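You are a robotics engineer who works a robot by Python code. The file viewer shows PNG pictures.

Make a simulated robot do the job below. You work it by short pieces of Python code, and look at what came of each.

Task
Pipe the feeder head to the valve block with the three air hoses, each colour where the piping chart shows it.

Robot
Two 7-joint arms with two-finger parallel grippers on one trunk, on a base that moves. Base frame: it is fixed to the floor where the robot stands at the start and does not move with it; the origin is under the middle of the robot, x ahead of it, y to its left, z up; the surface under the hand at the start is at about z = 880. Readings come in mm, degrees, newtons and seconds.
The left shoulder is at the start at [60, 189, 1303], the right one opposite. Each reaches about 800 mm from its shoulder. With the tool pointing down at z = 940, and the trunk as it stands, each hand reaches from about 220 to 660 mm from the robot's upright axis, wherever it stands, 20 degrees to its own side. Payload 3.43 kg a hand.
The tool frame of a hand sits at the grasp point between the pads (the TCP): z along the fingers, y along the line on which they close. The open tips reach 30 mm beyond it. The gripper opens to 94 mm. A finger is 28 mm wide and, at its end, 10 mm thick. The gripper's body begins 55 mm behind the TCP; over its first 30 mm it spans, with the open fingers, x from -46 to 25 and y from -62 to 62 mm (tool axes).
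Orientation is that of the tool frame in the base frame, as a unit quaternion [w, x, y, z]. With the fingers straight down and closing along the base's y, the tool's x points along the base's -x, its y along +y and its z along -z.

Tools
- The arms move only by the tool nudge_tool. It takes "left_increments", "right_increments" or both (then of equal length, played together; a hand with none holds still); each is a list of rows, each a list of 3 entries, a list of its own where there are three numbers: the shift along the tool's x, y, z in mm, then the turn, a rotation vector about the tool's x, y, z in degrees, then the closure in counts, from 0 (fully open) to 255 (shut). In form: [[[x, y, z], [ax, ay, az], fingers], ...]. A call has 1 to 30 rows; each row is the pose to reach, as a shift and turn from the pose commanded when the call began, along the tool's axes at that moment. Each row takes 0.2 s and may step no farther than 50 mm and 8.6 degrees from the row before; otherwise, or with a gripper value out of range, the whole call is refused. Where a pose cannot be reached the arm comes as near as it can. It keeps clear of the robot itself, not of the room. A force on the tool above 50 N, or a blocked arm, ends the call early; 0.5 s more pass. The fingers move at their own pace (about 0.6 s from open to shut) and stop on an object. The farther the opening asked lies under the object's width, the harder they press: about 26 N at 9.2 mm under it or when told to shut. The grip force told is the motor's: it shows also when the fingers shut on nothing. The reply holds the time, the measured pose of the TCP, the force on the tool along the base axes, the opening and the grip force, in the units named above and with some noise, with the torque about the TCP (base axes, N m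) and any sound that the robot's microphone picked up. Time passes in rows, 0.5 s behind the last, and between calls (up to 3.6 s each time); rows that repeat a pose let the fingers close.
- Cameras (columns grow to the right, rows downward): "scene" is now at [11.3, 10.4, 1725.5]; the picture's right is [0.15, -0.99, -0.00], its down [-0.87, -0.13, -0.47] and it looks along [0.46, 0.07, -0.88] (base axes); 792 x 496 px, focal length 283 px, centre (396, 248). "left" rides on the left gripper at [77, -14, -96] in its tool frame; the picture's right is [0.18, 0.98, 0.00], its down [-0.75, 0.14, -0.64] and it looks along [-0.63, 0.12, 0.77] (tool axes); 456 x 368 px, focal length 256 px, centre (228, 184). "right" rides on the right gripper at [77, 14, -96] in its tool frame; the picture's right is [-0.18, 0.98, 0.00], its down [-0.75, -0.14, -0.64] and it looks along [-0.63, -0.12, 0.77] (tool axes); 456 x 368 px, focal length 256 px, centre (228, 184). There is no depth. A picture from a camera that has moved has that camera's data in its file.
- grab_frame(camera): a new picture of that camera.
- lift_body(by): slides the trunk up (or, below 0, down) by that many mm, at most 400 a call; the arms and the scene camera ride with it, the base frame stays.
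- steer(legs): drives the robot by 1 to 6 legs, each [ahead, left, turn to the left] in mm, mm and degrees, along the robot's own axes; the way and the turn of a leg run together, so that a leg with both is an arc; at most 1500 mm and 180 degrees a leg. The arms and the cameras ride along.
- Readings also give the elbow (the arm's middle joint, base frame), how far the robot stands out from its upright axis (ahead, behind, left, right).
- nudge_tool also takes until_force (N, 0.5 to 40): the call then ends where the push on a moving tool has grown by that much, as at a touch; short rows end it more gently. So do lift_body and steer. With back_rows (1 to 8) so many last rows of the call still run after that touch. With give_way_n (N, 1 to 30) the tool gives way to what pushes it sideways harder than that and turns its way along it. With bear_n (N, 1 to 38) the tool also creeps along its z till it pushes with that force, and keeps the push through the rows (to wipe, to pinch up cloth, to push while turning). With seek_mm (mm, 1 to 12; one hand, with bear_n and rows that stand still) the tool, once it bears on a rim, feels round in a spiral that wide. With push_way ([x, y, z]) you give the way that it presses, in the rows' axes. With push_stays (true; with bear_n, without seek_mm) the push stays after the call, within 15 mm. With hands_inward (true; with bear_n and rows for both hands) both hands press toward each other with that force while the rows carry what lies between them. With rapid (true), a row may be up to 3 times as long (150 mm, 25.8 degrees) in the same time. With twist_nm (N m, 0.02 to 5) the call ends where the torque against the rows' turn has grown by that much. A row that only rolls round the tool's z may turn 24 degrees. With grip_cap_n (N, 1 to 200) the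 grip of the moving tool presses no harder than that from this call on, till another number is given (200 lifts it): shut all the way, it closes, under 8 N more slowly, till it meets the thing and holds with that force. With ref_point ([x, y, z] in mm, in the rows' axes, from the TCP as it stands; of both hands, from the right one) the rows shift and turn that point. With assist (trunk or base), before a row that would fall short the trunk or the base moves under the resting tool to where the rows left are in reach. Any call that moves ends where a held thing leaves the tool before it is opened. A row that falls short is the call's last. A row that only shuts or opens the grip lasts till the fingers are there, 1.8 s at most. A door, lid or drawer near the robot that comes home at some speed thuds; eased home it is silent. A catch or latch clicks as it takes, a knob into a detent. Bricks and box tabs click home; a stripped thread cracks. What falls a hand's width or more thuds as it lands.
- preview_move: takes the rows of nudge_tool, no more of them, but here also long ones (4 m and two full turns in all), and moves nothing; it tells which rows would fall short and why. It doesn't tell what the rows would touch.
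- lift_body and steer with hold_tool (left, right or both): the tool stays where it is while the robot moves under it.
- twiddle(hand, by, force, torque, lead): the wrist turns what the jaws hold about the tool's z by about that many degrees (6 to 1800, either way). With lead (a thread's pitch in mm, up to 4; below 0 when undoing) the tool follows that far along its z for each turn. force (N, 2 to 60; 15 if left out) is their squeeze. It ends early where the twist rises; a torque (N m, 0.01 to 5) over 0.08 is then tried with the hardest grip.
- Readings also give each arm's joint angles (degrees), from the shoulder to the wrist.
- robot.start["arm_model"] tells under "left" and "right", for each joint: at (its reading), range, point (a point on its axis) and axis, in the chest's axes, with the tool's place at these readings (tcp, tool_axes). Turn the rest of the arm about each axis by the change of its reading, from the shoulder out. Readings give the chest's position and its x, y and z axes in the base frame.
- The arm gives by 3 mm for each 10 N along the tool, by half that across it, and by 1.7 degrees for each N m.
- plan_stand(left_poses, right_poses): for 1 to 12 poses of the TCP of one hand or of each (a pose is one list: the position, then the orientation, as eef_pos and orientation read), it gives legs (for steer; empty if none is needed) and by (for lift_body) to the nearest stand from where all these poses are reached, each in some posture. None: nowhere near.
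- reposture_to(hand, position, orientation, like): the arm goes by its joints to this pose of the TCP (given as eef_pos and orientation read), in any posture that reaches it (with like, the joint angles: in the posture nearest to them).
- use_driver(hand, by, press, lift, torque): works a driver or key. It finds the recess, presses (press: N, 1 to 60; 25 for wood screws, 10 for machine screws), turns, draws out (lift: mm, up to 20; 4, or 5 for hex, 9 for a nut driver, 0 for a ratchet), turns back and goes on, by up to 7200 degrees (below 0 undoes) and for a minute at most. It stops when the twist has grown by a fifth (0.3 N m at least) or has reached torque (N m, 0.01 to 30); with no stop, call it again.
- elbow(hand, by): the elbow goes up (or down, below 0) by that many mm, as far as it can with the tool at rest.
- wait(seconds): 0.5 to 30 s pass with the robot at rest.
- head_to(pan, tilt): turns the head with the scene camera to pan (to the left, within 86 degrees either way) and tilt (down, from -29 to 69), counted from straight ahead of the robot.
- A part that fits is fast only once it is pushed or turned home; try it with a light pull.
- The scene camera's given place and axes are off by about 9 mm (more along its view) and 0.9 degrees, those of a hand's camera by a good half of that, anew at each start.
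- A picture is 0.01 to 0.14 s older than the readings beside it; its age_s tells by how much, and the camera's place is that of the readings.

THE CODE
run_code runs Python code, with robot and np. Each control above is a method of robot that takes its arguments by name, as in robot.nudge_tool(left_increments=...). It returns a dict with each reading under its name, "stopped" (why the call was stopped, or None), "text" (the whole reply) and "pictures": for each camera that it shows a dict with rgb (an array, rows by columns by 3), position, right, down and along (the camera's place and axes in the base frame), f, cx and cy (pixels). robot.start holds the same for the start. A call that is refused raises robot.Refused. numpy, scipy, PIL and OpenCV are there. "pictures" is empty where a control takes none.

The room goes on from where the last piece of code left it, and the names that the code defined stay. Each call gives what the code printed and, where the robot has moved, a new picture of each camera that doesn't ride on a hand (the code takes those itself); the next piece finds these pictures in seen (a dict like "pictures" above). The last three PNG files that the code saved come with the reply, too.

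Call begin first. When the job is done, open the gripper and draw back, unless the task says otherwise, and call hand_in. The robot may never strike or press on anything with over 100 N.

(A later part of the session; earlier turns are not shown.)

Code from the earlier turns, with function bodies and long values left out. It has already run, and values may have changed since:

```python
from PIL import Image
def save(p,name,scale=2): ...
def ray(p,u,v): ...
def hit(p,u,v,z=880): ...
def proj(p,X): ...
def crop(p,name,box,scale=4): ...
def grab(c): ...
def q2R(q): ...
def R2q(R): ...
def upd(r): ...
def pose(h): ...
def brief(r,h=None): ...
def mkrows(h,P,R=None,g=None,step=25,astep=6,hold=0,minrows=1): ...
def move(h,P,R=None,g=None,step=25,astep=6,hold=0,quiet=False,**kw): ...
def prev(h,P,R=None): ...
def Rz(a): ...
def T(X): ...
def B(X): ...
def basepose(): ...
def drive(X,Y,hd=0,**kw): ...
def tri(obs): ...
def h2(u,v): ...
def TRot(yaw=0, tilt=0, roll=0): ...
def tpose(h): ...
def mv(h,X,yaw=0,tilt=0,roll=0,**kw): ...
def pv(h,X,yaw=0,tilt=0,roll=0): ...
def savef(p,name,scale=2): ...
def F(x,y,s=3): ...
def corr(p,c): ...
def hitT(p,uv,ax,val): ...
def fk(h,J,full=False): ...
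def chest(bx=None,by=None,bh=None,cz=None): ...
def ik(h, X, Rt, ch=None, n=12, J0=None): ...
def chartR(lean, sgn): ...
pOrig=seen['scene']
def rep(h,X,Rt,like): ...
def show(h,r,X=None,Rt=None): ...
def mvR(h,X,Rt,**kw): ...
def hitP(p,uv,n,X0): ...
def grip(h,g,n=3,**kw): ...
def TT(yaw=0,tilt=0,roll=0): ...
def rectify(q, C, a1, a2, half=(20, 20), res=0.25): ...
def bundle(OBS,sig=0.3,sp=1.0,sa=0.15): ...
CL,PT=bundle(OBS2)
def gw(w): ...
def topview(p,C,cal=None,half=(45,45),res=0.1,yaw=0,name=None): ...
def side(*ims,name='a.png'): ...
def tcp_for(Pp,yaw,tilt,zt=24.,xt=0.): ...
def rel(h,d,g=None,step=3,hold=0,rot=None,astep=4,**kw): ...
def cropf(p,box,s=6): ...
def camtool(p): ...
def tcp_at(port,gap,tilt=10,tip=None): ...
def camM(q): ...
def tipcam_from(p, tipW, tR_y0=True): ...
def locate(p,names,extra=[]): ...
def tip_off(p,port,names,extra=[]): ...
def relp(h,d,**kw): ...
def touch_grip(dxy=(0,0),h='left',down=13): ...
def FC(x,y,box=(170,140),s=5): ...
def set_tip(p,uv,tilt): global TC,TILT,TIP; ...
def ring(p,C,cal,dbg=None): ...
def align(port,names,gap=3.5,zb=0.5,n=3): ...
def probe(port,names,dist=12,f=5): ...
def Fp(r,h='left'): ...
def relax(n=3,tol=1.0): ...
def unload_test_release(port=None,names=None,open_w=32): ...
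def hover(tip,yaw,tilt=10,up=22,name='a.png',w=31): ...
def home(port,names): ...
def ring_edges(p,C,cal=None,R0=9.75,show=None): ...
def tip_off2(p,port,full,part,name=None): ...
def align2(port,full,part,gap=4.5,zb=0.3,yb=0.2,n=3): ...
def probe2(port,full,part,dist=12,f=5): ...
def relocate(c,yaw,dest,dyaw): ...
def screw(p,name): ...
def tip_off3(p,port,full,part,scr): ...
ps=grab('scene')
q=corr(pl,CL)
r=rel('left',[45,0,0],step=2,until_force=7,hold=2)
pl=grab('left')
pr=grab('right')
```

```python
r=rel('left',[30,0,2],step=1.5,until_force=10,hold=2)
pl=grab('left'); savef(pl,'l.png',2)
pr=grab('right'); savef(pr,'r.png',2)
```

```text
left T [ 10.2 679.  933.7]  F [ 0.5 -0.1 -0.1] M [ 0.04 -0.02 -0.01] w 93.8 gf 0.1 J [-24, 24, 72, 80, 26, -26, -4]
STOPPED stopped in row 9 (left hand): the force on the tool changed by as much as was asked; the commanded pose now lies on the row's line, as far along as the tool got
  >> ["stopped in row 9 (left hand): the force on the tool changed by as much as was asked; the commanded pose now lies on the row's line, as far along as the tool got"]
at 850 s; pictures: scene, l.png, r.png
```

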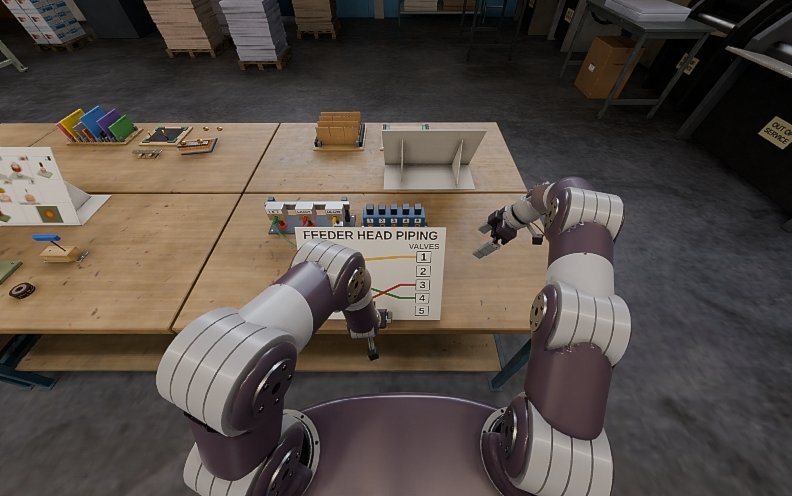

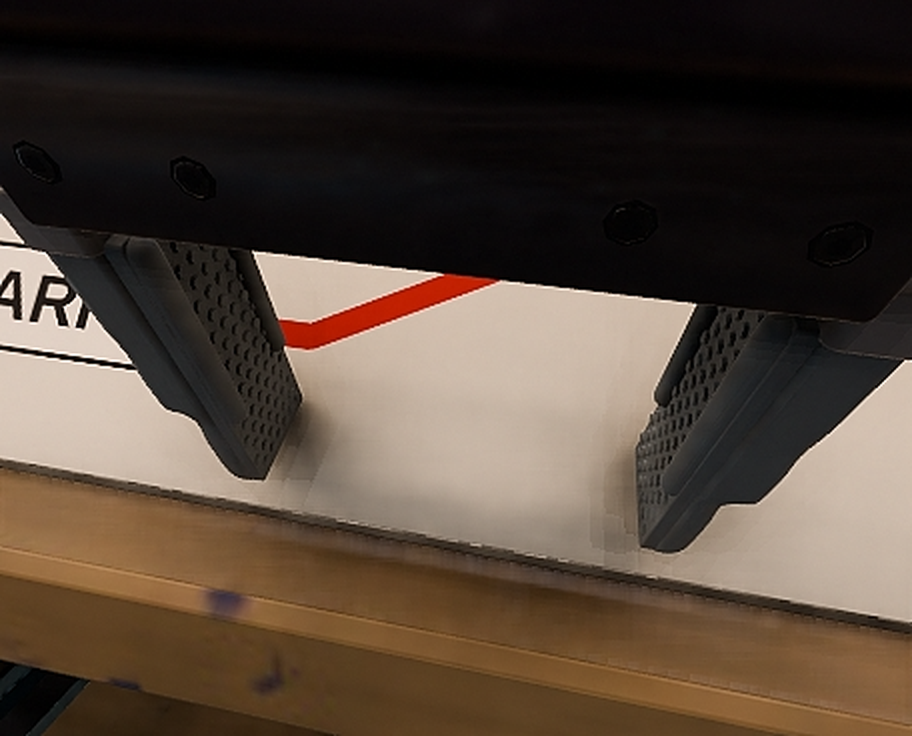

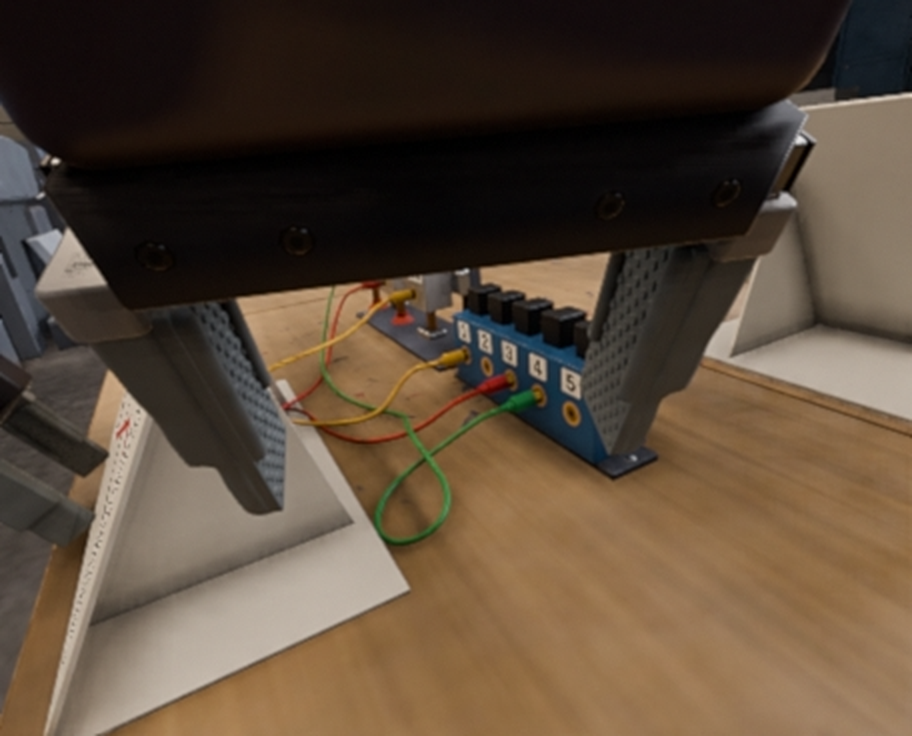

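```python
for i in range(3):
    r=rel('left',[5,0,0.8],step=1.0,until_force=16)
    if r['stopped']: break
pl=grab('left'); savef(pl,'l.png',2)
pr=grab('right'); savef(pr,'r.png',2)
```

```text
left T [ 15.4 679.  934.1]  F [-3.1 -1.4  2.6] M [-0.14 -0.07 -0.05] w 93.8 gf 0.1 J [-24, 24, 71, 80, 26, -26, -4]
left T [ 19.7 678.8 934.1]  F [-2.9 -0.5  4.8] M [-0.08 -0.06 -0.01] w 93.8 gf 0.1 J [-23, 24, 70, 80, 26, -25, -5]
left T [ 25.3 677.9 935.1]  F [-3.6  0.5  5.4] M [-0.18 -0.04 -0.09] w 93.7 gf 0.0 J [-23, 25, 70, 79, 27, -25, -6]
at 855 s; pictures: scene, l.png, r.png
```

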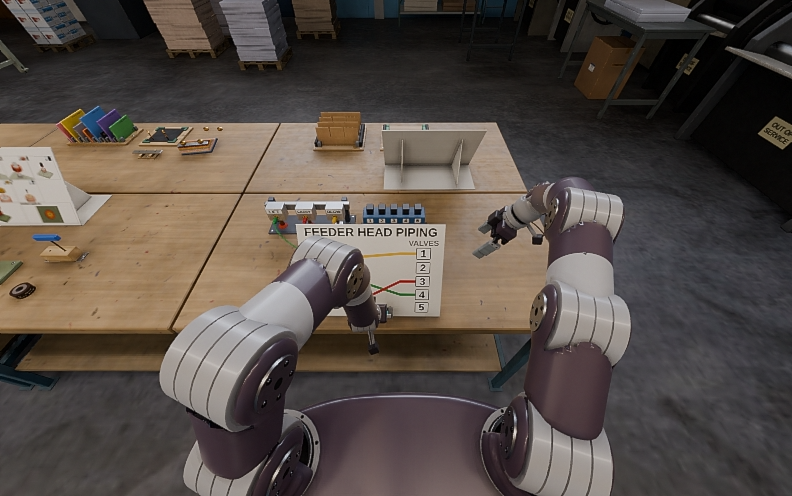

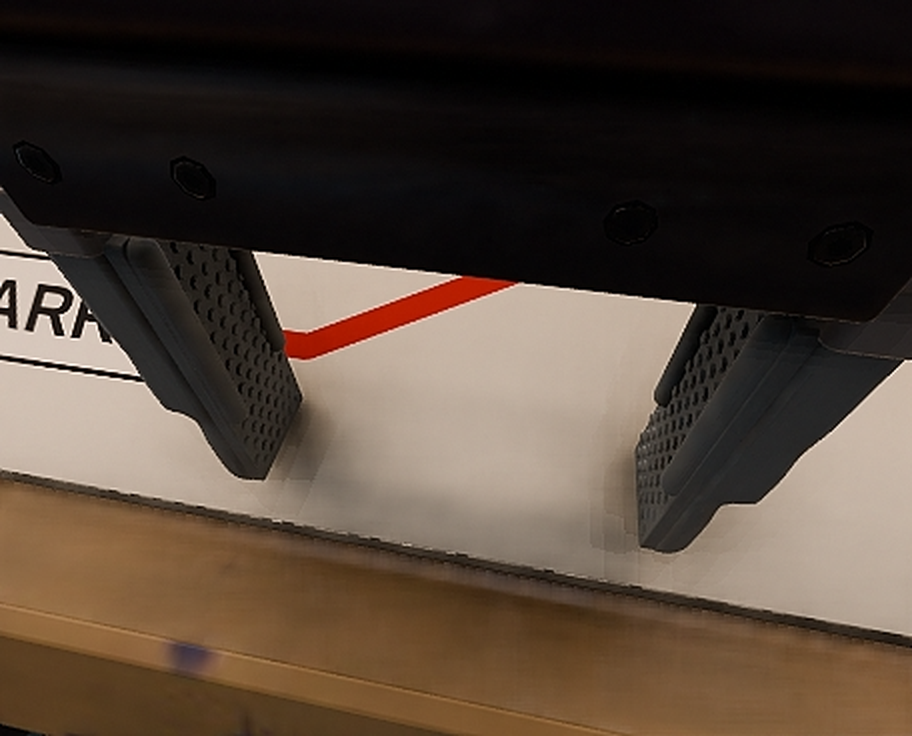

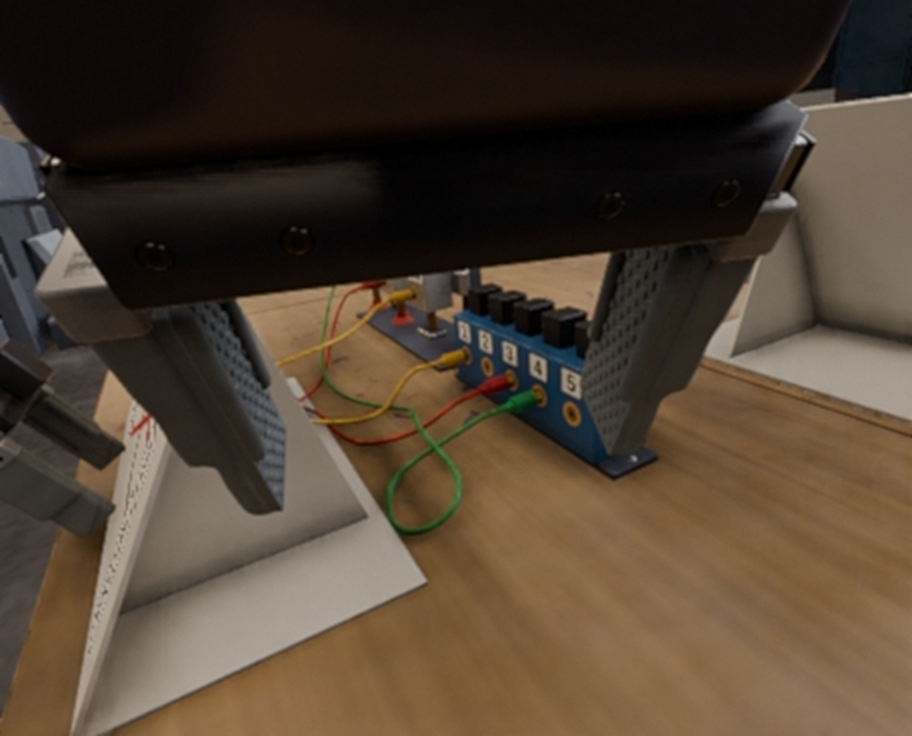

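```python
for i in range(4):
    r=rel('left',[9,0,1.6],step=1.2,until_force=16)
    if r['stopped']: break
pl=grab('left'); savef(pl,'l.png',2)
r=mv('right',[205,345,1045],yaw=72,tilt=36,step=10,until_force=6)
pr=grab('right'); savef(pr,'r.png',2)
```

```text
left T [ 35.1 676.3 936.8]  F [-3.  -0.6  4.2] M [-0.15 -0.04 -0.07] w 93.8 gf 0.1 J [-22, 26, 68, 78, 27, -23, -7]
left T [ 42.2 678.  940.3]  F [-3.5 -0.1  4.2] M [-0.18 -0.04 -0.05] w 93.8 gf 0.0 J [-22, 26, 67, 78, 27, -22, -8]
left T [ 51.5 678.4 939.1]  F [-2.1  0.   3.4] M [-0.01 -0.05 -0.05] w 93.8 gf 0.1 J [-21, 28, 66, 77, 28, -21, -9]
left T [ 62.  678.6 943.4]  F [-2.4  0.3  3.6] M [-0.1  -0.01 -0.03] w 93.8 gf 0.0 J [-20, 28, 64, 76, 29, -20, -10]
right T [ 188.9  336.5 1074.4] err [-16.1  -8.5  29.4] aerr [-7.1  2.7 -1.8] F [-0.7  0.5  0.9] w 94.3 gf 0.0 J [19, 60, 5, 65, 35, 55, -111]
  >> ['right hand out of reach, approached as far as the arm can: row 1 (row 1: joint 6 at its end (1 is at the shoulder); short by 7.0 mm and 2.0 degrees)']
at 864 s; pictures: scene, l.png, r.png
```

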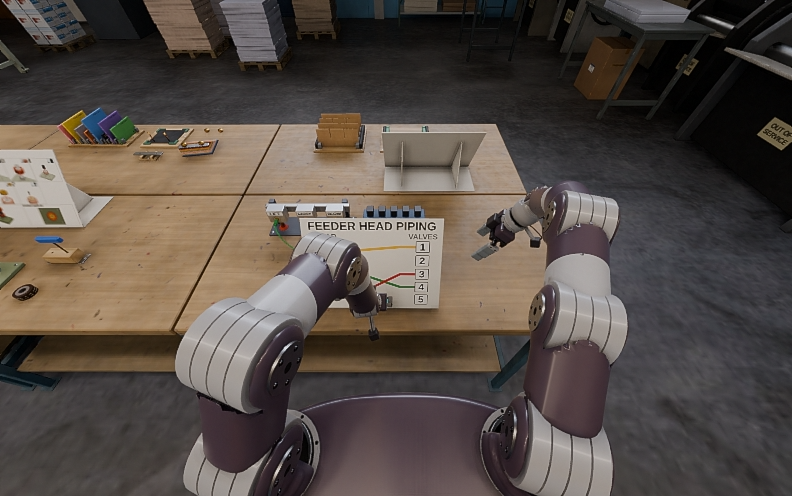

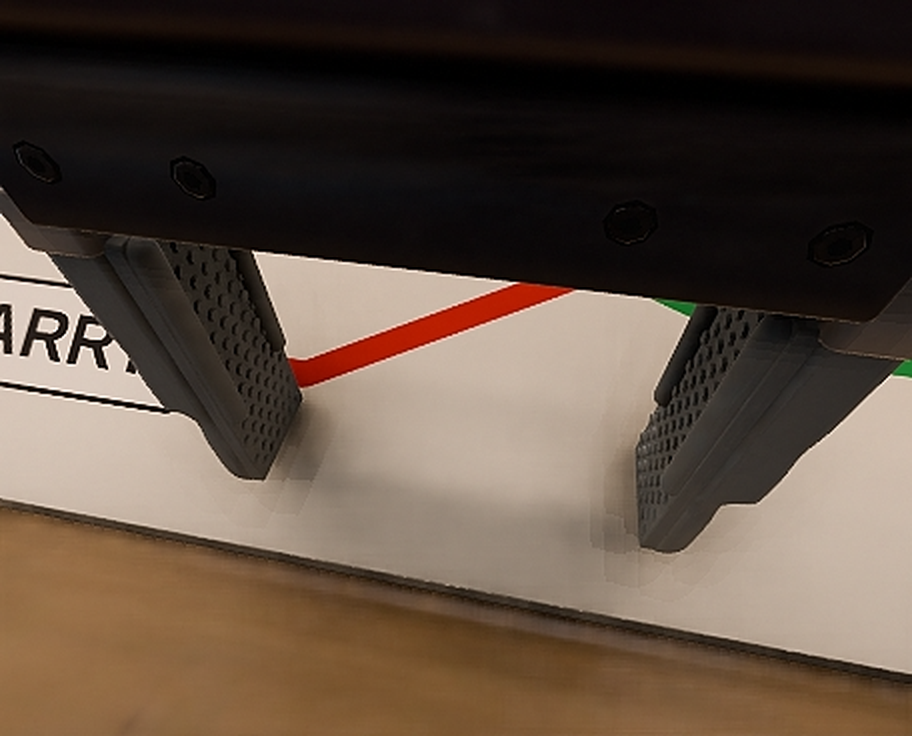

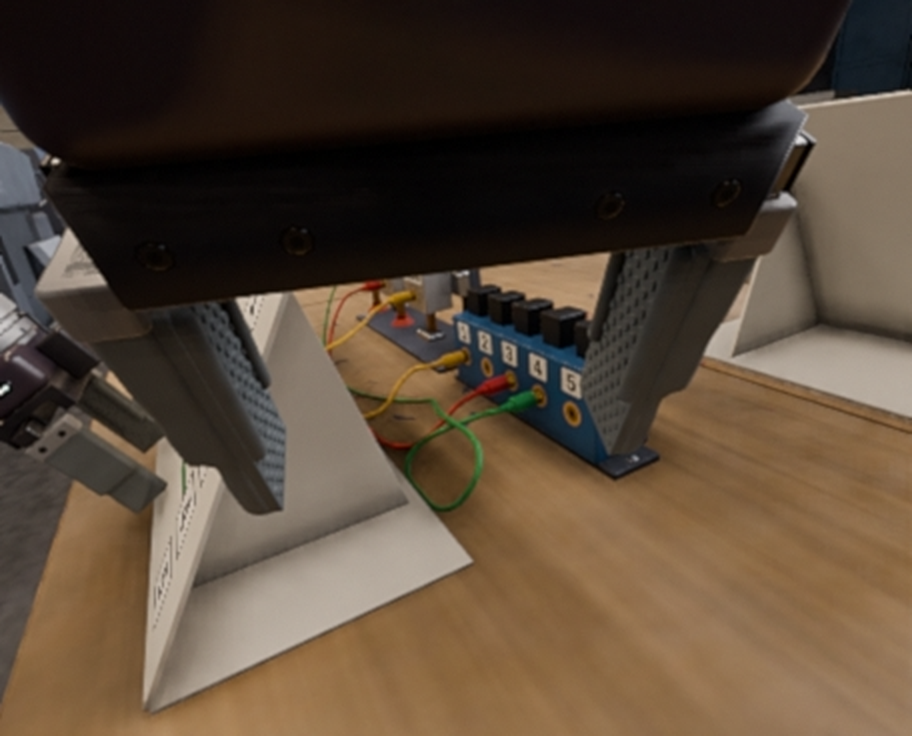

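```python
q=corr(pl,CL)
for uv in [(0,503),(450,592),(910,682)]:
    print(hitT(q,F(uv[0],uv[1],2),2,883).round(1))
r=rel('left',[-18,0,0],step=4)
r=drive(-305,602,hold_tool='left')
print(tpose('left')[0],tpose('right')[0])
r=mv('right',[300,345,1072],yaw=86,tilt=26,step=10,until_force=6)
pr=grab('right'); savef(pr,'r.png',2)
```

```text
[ 72.5 817.5 883. ]
[ 69. 674. 883.]
[ 66.5 556.6 883. ]
left T [ 42.6 678.3 940.3]  F [-0.   0.4  0.7] M [ 0.01 -0.02  0.02] w 93.8 gf 0.1 J [-22, 28, 67, 76, 27, -23, -8]
base [-3.058e+02  6.031e+02  3.000e-01] None [655.0, 259.0, 278.0, 420.0]
[ 41.04936386 678.66821771 941.5       ] [ 285.92087006  336.82147507 1075.6       ]
right T [ 286.2  335.4 1075. ] err [-13.8  -9.6   3. ] aerr [  2.4  -0.1 -15.4] F [ 1.  -0.   0.3] w 94.3 gf 0.0 J [19, 61, 5, 64, 35, 56, -111]
  >> ['right hand out of reach, approached as far as the arm can: row 1 (row 1: joint 6 at its end (1 is at the shoulder); short by 5.0 mm and 5.0 degrees)']
at 868 s; pictures: scene, r.png
```

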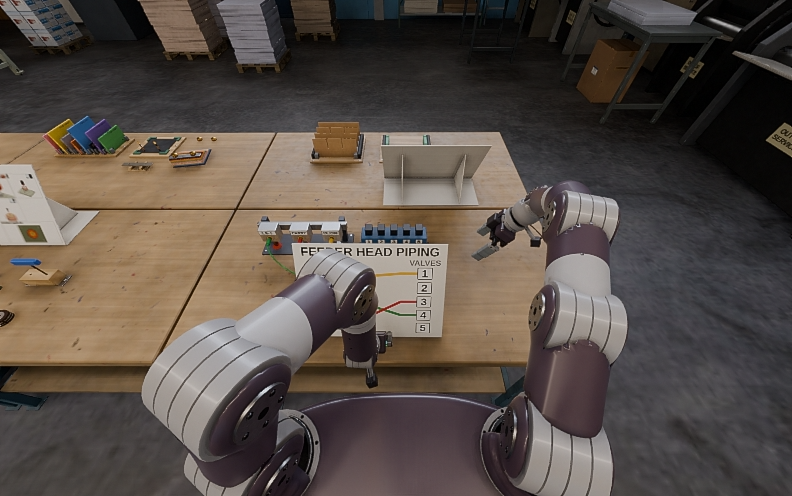

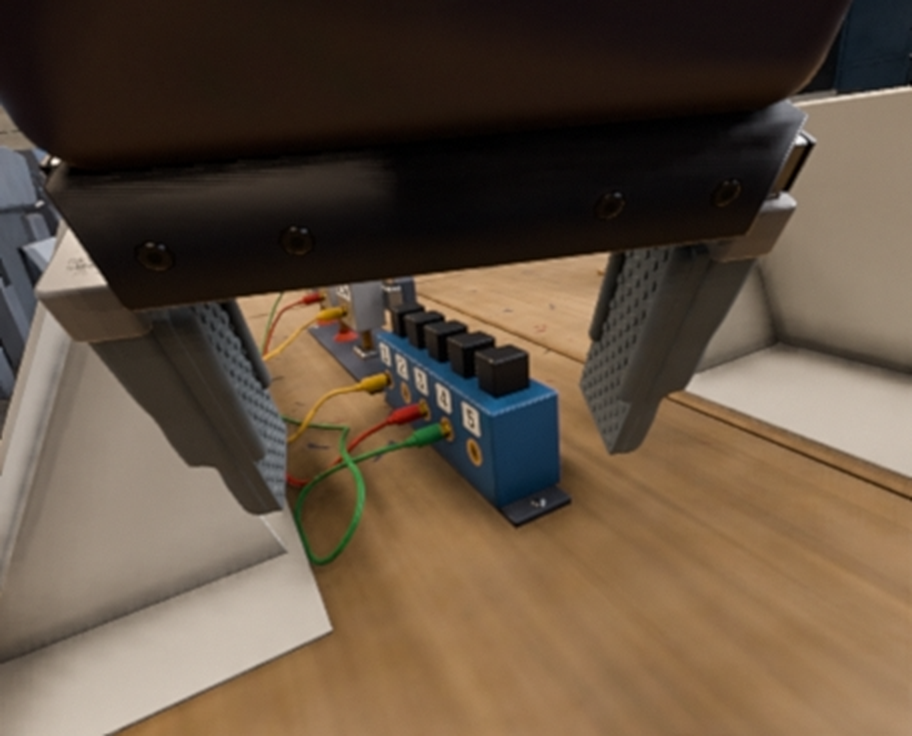

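```python
r=mv('right',[255,335,1055],yaw=70,tilt=20,step=10,until_force=6)
r=mv('right',[265,345,1035],yaw=90,tilt=22,step=10,until_force=6)
pr=grab('right'); savef(pr,'r.png',2)
```

```text
right T [ 253.2  335.4 1054.8] err [-1.8  0.4 -0.2] aerr [ 0.2 -0.5  0.1] F [ 0.1 -0.3 -0.1] w 94.3 gf 0.1 J [17, 54, 9, 74, 29, 45, -108]
right T [ 264.   345.2 1036.6] err [-1.   0.2  1.6] aerr [-0.6  0.3 -2.4] F [ 0.4 -0.2  0.3] w 94.3 gf 0.1 J [16, 65, 5, 64, 26, 55, -120]
  >> ['right hand out of reach, approached as far as the arm can: row 4 (row 4: joint 6 at its end (1 is at the shoulder); short by 4.0 mm and 3.0 degrees)']
at 872 s; pictures: scene, r.png
```

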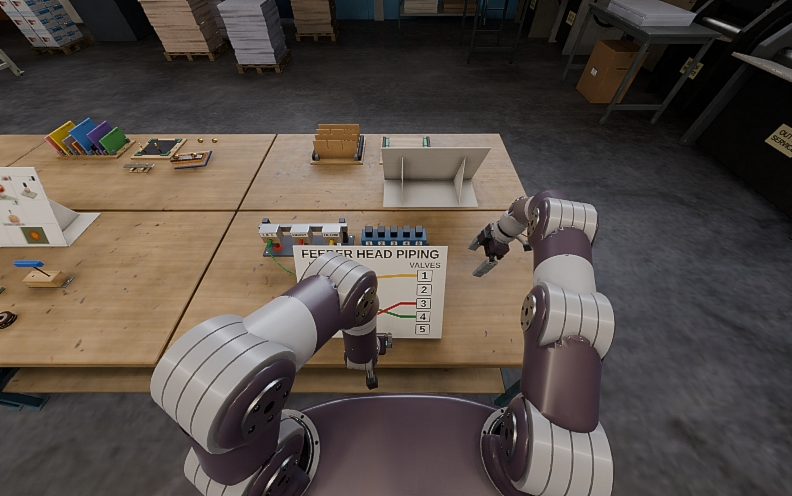

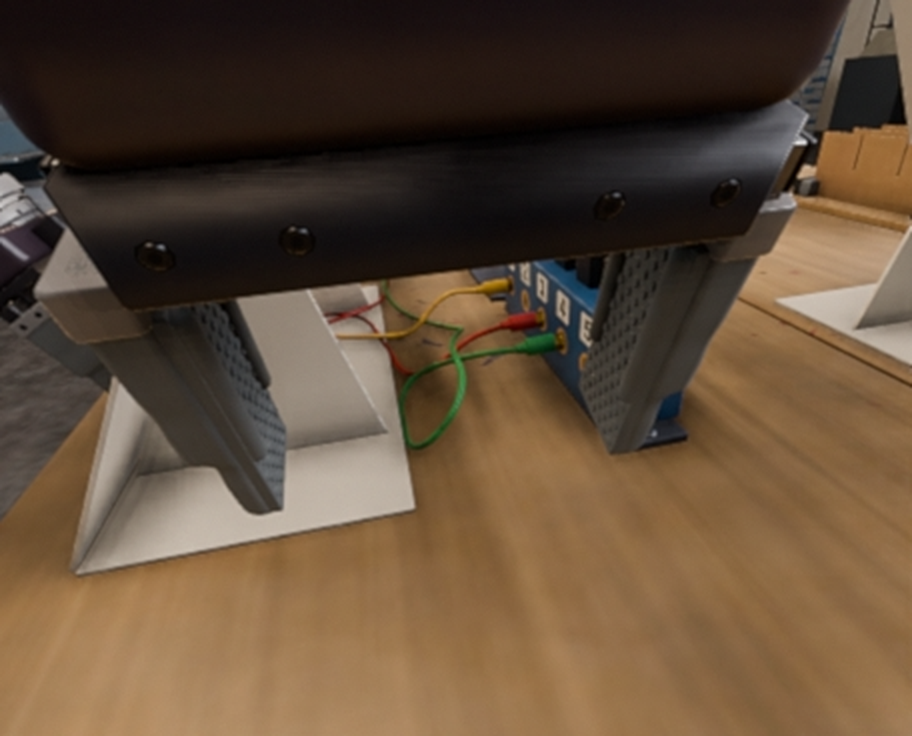

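```python
r=mv('left',[50,678,936],yaw=-0.8,tilt=30,step=3,until_force=5)
for i in range(3):
    r=rel('left',[10,0,1.5],step=1.2,until_force=16)
    if r['stopped']: break
pl=grab('left'); savef(pl,'l.png',2)
pr=grab('right'); savef(pr,'r.png',2)
```

```text
left T [ 51.8 679.  938.1] err [1.8 1.  2.1] aerr [ 0.1 -0.  -0.3] F [0.4 0.1 0.1] w 93.8 gf 0.1 J [-30, 22, 78, 85, 25, -34, 4]
left T [ 60.7 678.  937.9]  F [-2.2 -0.8  2.4] M [-0.05 -0.01 -0.05] w 93.8 gf 0.0 J [-28, 22, 77, 84, 25, -33, 3]
left T [ 69.8 675.9 940.9]  F [-1.9 -0.2  4.6] M [-0.15 -0.08 -0.09] w 93.8 gf 0.1 J [-28, 23, 76, 83, 25, -32, 2]
left T [ 79.9 677.3 941.3]  F [-2.7 -0.6  3.4] M [-0.07 -0.05 -0.07] w 93.8 gf 0.1 J [-27, 23, 74, 82, 25, -30, 0]
at 880 s; pictures: scene, l.png, r.png
```

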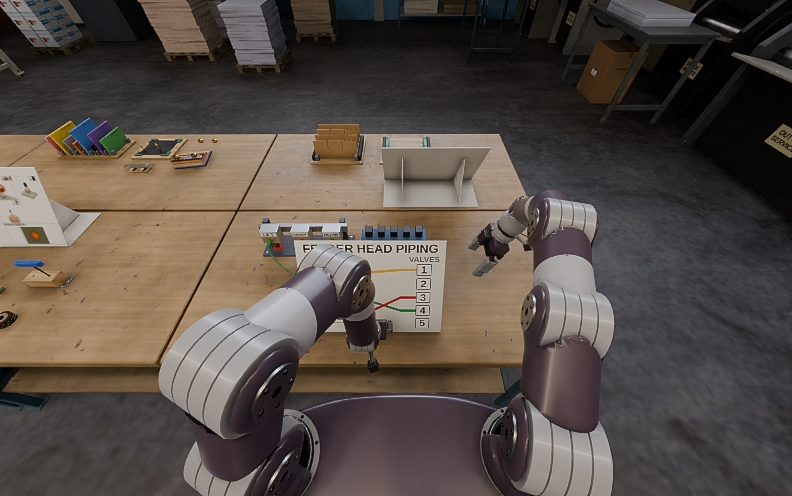

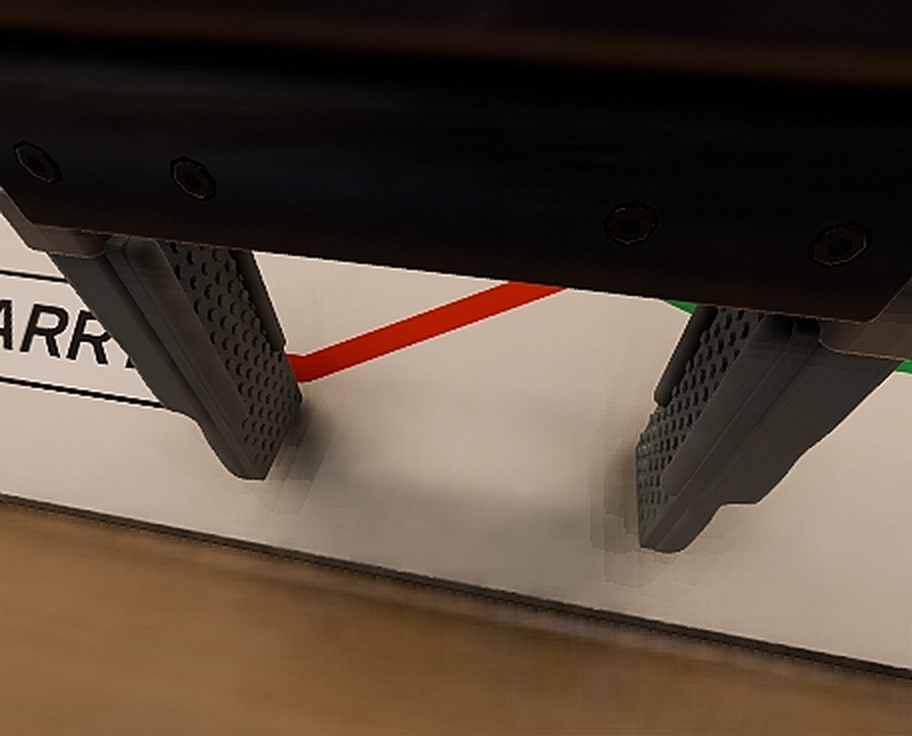

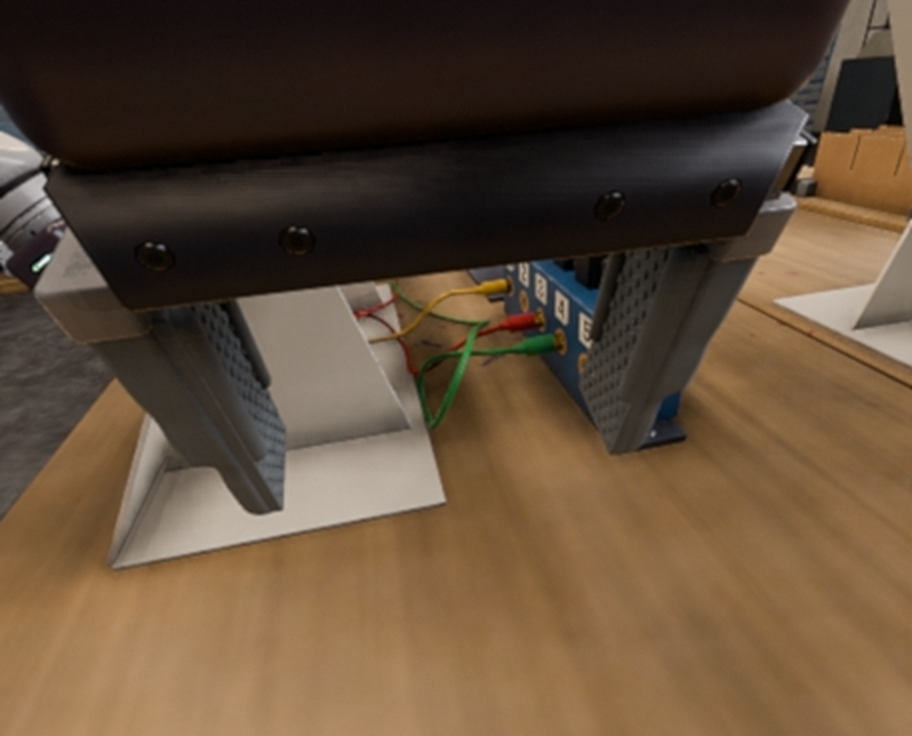

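```python
q=corr(pl,CL)
for uv in [(0,497),(450,586),(910,676)]:
    print(hitT(q,F(uv[0],uv[1],2),2,883).round(1))
for i in range(2):
    r=rel('left',[10,0,1.2],step=1.2,until_force=16)
    if r['stopped']: break
pl=grab('left'); savef(pl,'l.png',2)
pr=grab('right'); savef(pr,'r.png',2)
```

```text
[ 91.5 817.  883. ]
[ 88.6 673.1 883. ]
[ 86.7 555.4 883. ]
left T [ 92.7 678.3 942.9]  F [-3.3 -1.3  4. ] M [-0.06 -0.04 -0.07] w 93.8 gf 0.1 J [-26, 24, 73, 81, 26, -29, -1]
left T [ 99.  678.  944.4]  F [-3.3  0.3  5.7] M [ 0.02 -0.1   0.  ] w 93.8 gf 0.0 J [-25, 25, 72, 81, 26, -28, -2]
at 884 s; pictures: scene, l.png, r.png
```

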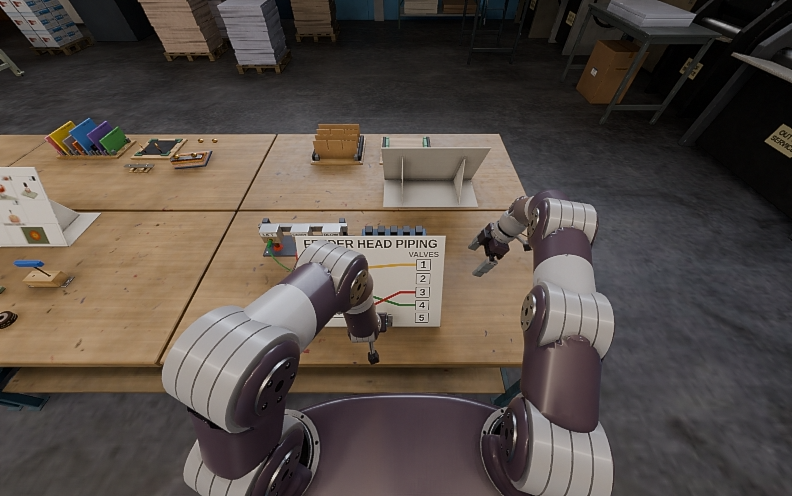

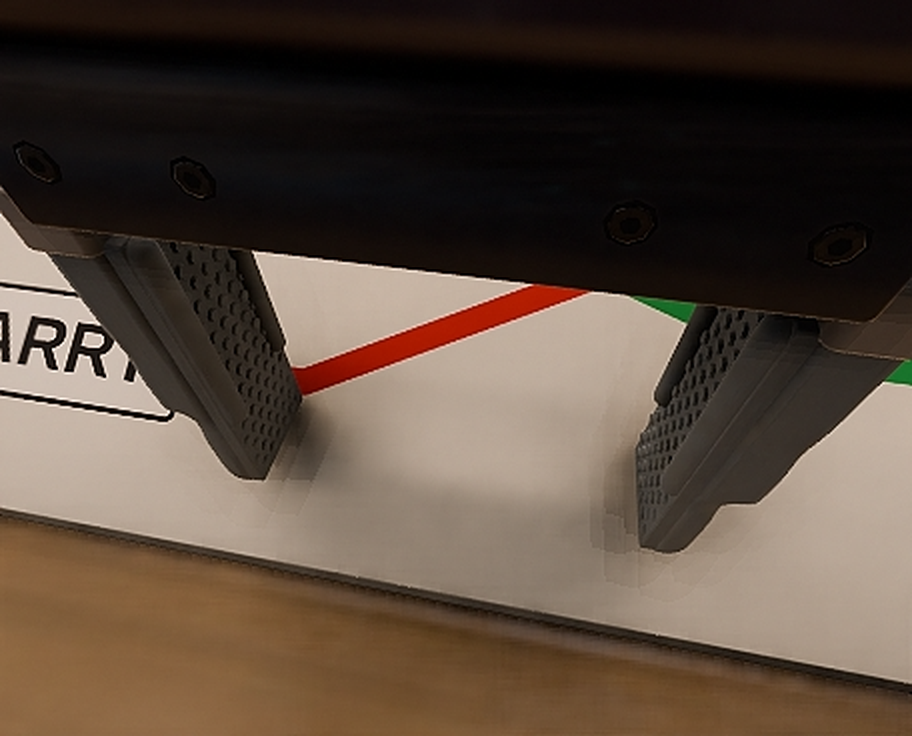

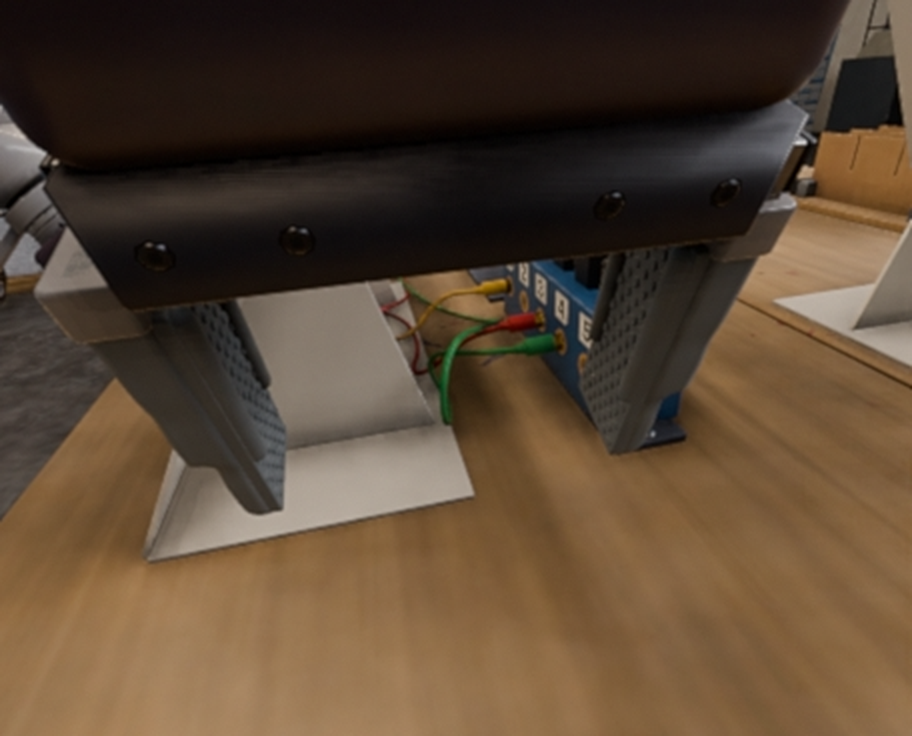

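```python
q=corr(pl,CL)
for uv in [(0,511),(450,599),(910,690)]:
    print(hitT(q,F(uv[0],uv[1],2),2,883).round(1))
r=rel('left',[-25,0,0],step=4)
save(pOrig,'o.png',1) if False else None
Image.fromarray(pOrig['rgb']).resize((1584,992),Image.LANCZOS).save('o.png')
p0=robot.start['pictures']['scene']; Image.fromarray(p0['rgb']).resize((1584,992),Image.LANCZOS).save('s0.png')
```

```text
[108.2 816.7 883. ]
[106.3 673.  883. ]
[104.4 555.3 883. ]
left T [ 76.2 678.  942.6]  F [-0.1 -1.  -0.1] M [0.01 0.   0.  ] w 93.8 gf 0.0 J [-27, 23, 75, 83, 26, -31, 1]
at 885 s; pictures: scene, o.png, s0.png
```

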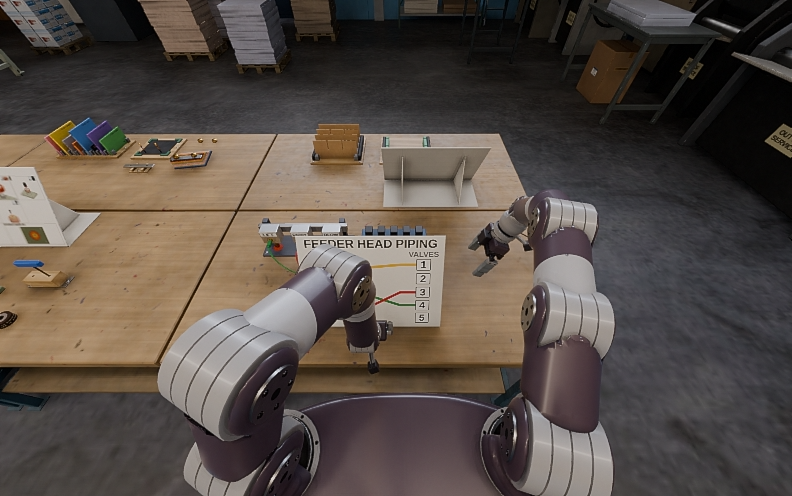

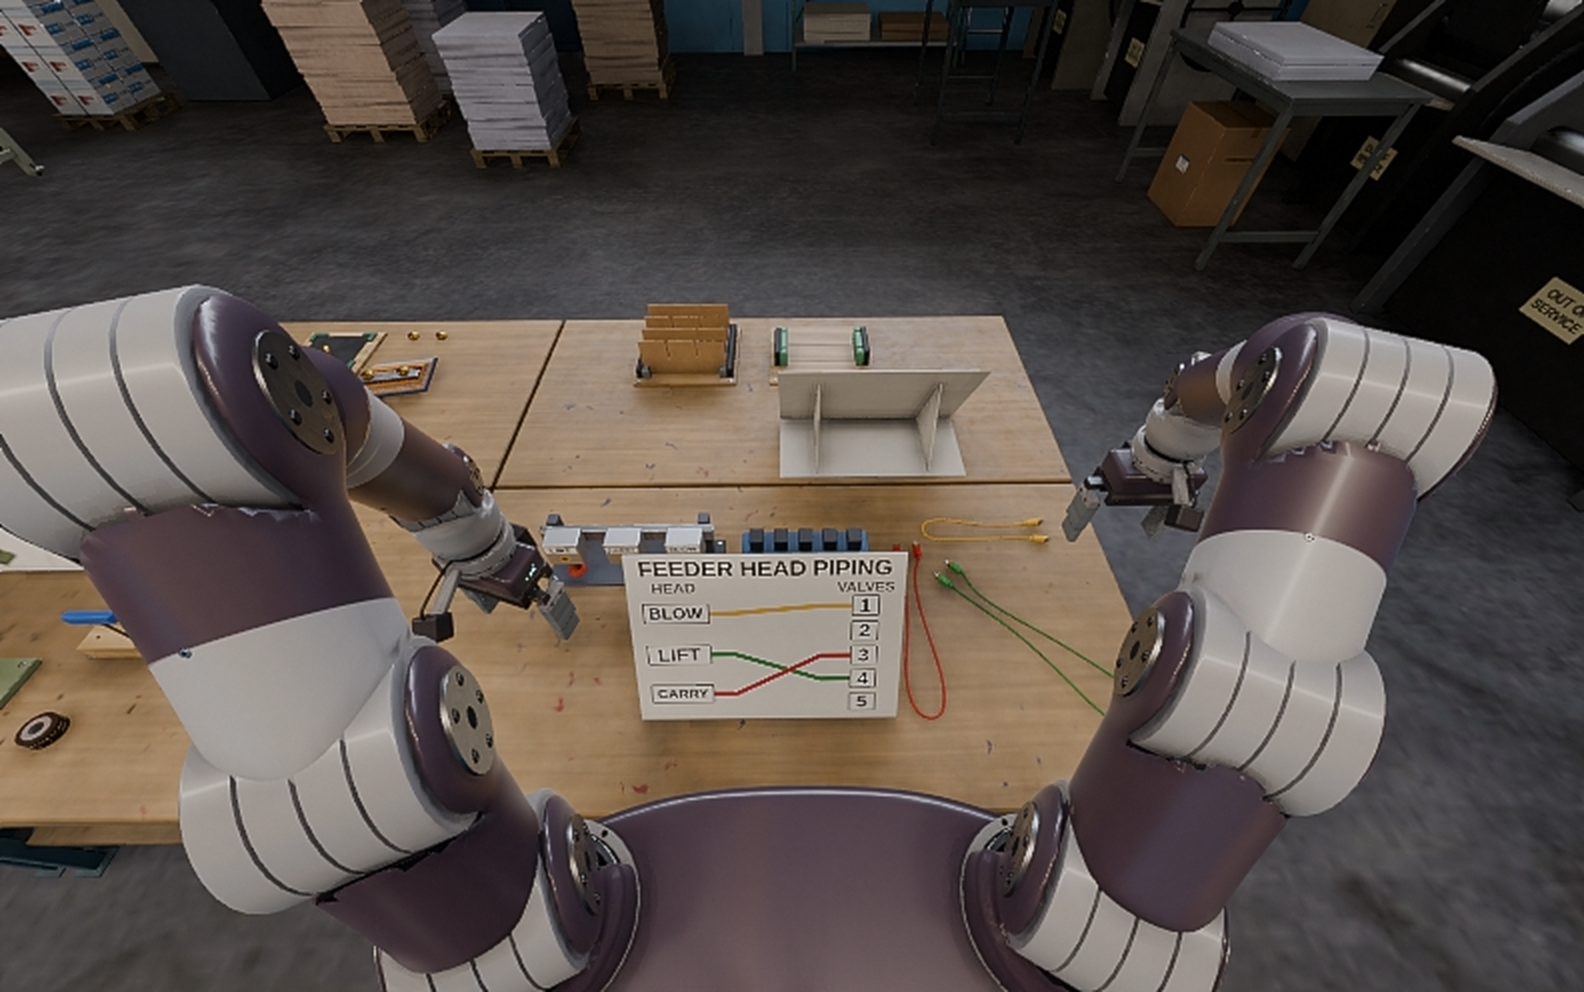

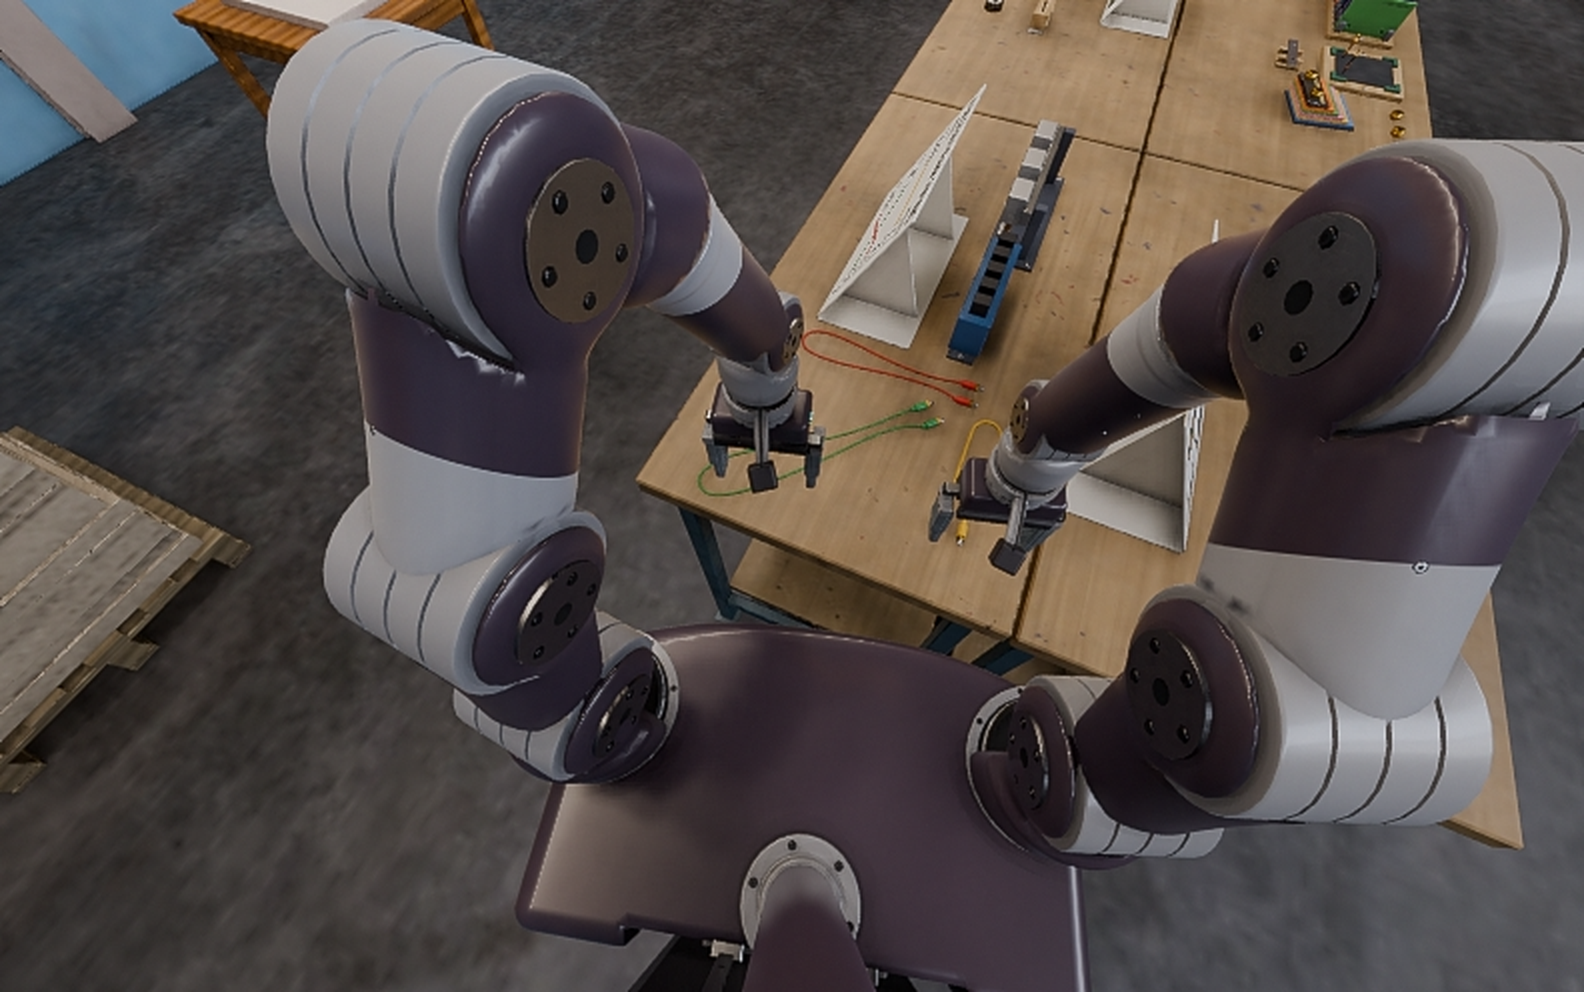

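```python
for nm,uv in [('BL',(642,719)),('BR',(897,716)),('edgeL',(150,821)),('edgeR',(1040,808))]:
    print('orig',nm,hitT(pOrig,(uv[0]/2,uv[1]/2),2,882).round(1))
for nm,uv in [('FR',(818,317)),('RR',(908,347)),('corner',(637,482)),('edge',(893,92))]:
    print('start',nm,hitT(p0,(uv[0]/2,uv[1]/2),2,882).round(1))
ps=grab('scene')
for nm,uv in [('BR',(440,326.5)),('edge',(480,364.5)),('edge',(100,362.5))]:
    print('now',nm,hitT(ps,uv,2,882).round(1))
crop(ps,'c.png',(280,210,540,380),5)
```

```text
orig BL [137.6 887.8 882. ]
orig BR [138.3 461.  882. ]
orig edgeL [  -5.6 1603.6  882. ]
orig edgeR [ -1.3 261.4 882. ]
start FR [119.8 486.1 882. ]
start RR [311.9 484.4 882. ]
start corner [-12.9   6.  882. ]
start edge [ -18.4 1335.8  882. ]
now BR [111.  461.4 882. ]
now edge [ -6.8 355.6 882. ]
now edge [  -3.3 1475.2  882. ]
at 885 s; pictures: c.png
```

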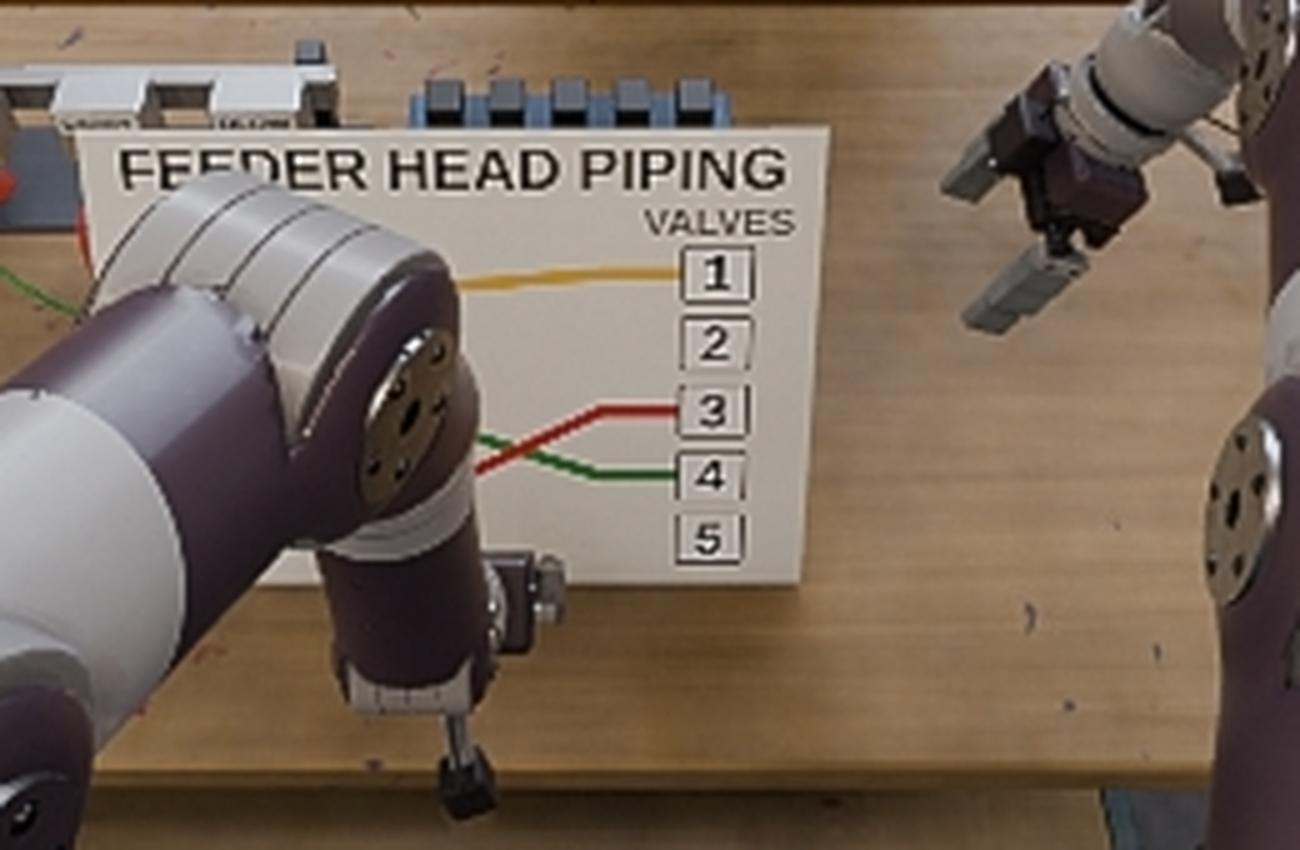

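```python
r=mv('left',[45,720,1040],yaw=0,tilt=28,step=12,until_force=8)
r=mv('left',[60,900,1120],yaw=0,tilt=15,step=20)
r=drive(-245,602)
print(tpose('left')[0],tpose('right')[0])
r=mv('right',[315,380,1010],yaw=85,tilt=32,step=10,until_force=6)
pr=grab('right'); savef(pr,'r.png',3)
```

```text
left T [  46.2  722.1 1040.3] err [1.2 2.1 0.3] aerr [-0.   0.2 -0.3] F [ 0.8  0.  -0.5] w 93.8 gf 0.2 J [-20, -2, 69, 109, 22, -24, -3]
left T [  59.   900.2 1118.2] err [-1.   0.2 -1.8] aerr [0.  0.1 0.2] F [ 0.2  0.3 -0.1] w 93.8 gf 0.0 J [23, 32, -11, 145, -92, -6, 69]
base [-244.2  603.6    0. ] None [633.0, 262.0, 358.0, 395.0]
[ 121.71067651  897.96197649 1119.4       ] [ 324.70289733  344.39209988 1037.3       ]
right T [ 314.7  378.6 1009.4] err [-0.3 -1.4 -0.6] aerr [-0.   0.   0.2] F [ 0.1  0.2 -0.2] w 94.3 gf 0.0 J [16, 67, 8, 65, 40, 54, -129]
at 898 s; pictures: scene, r.png
```

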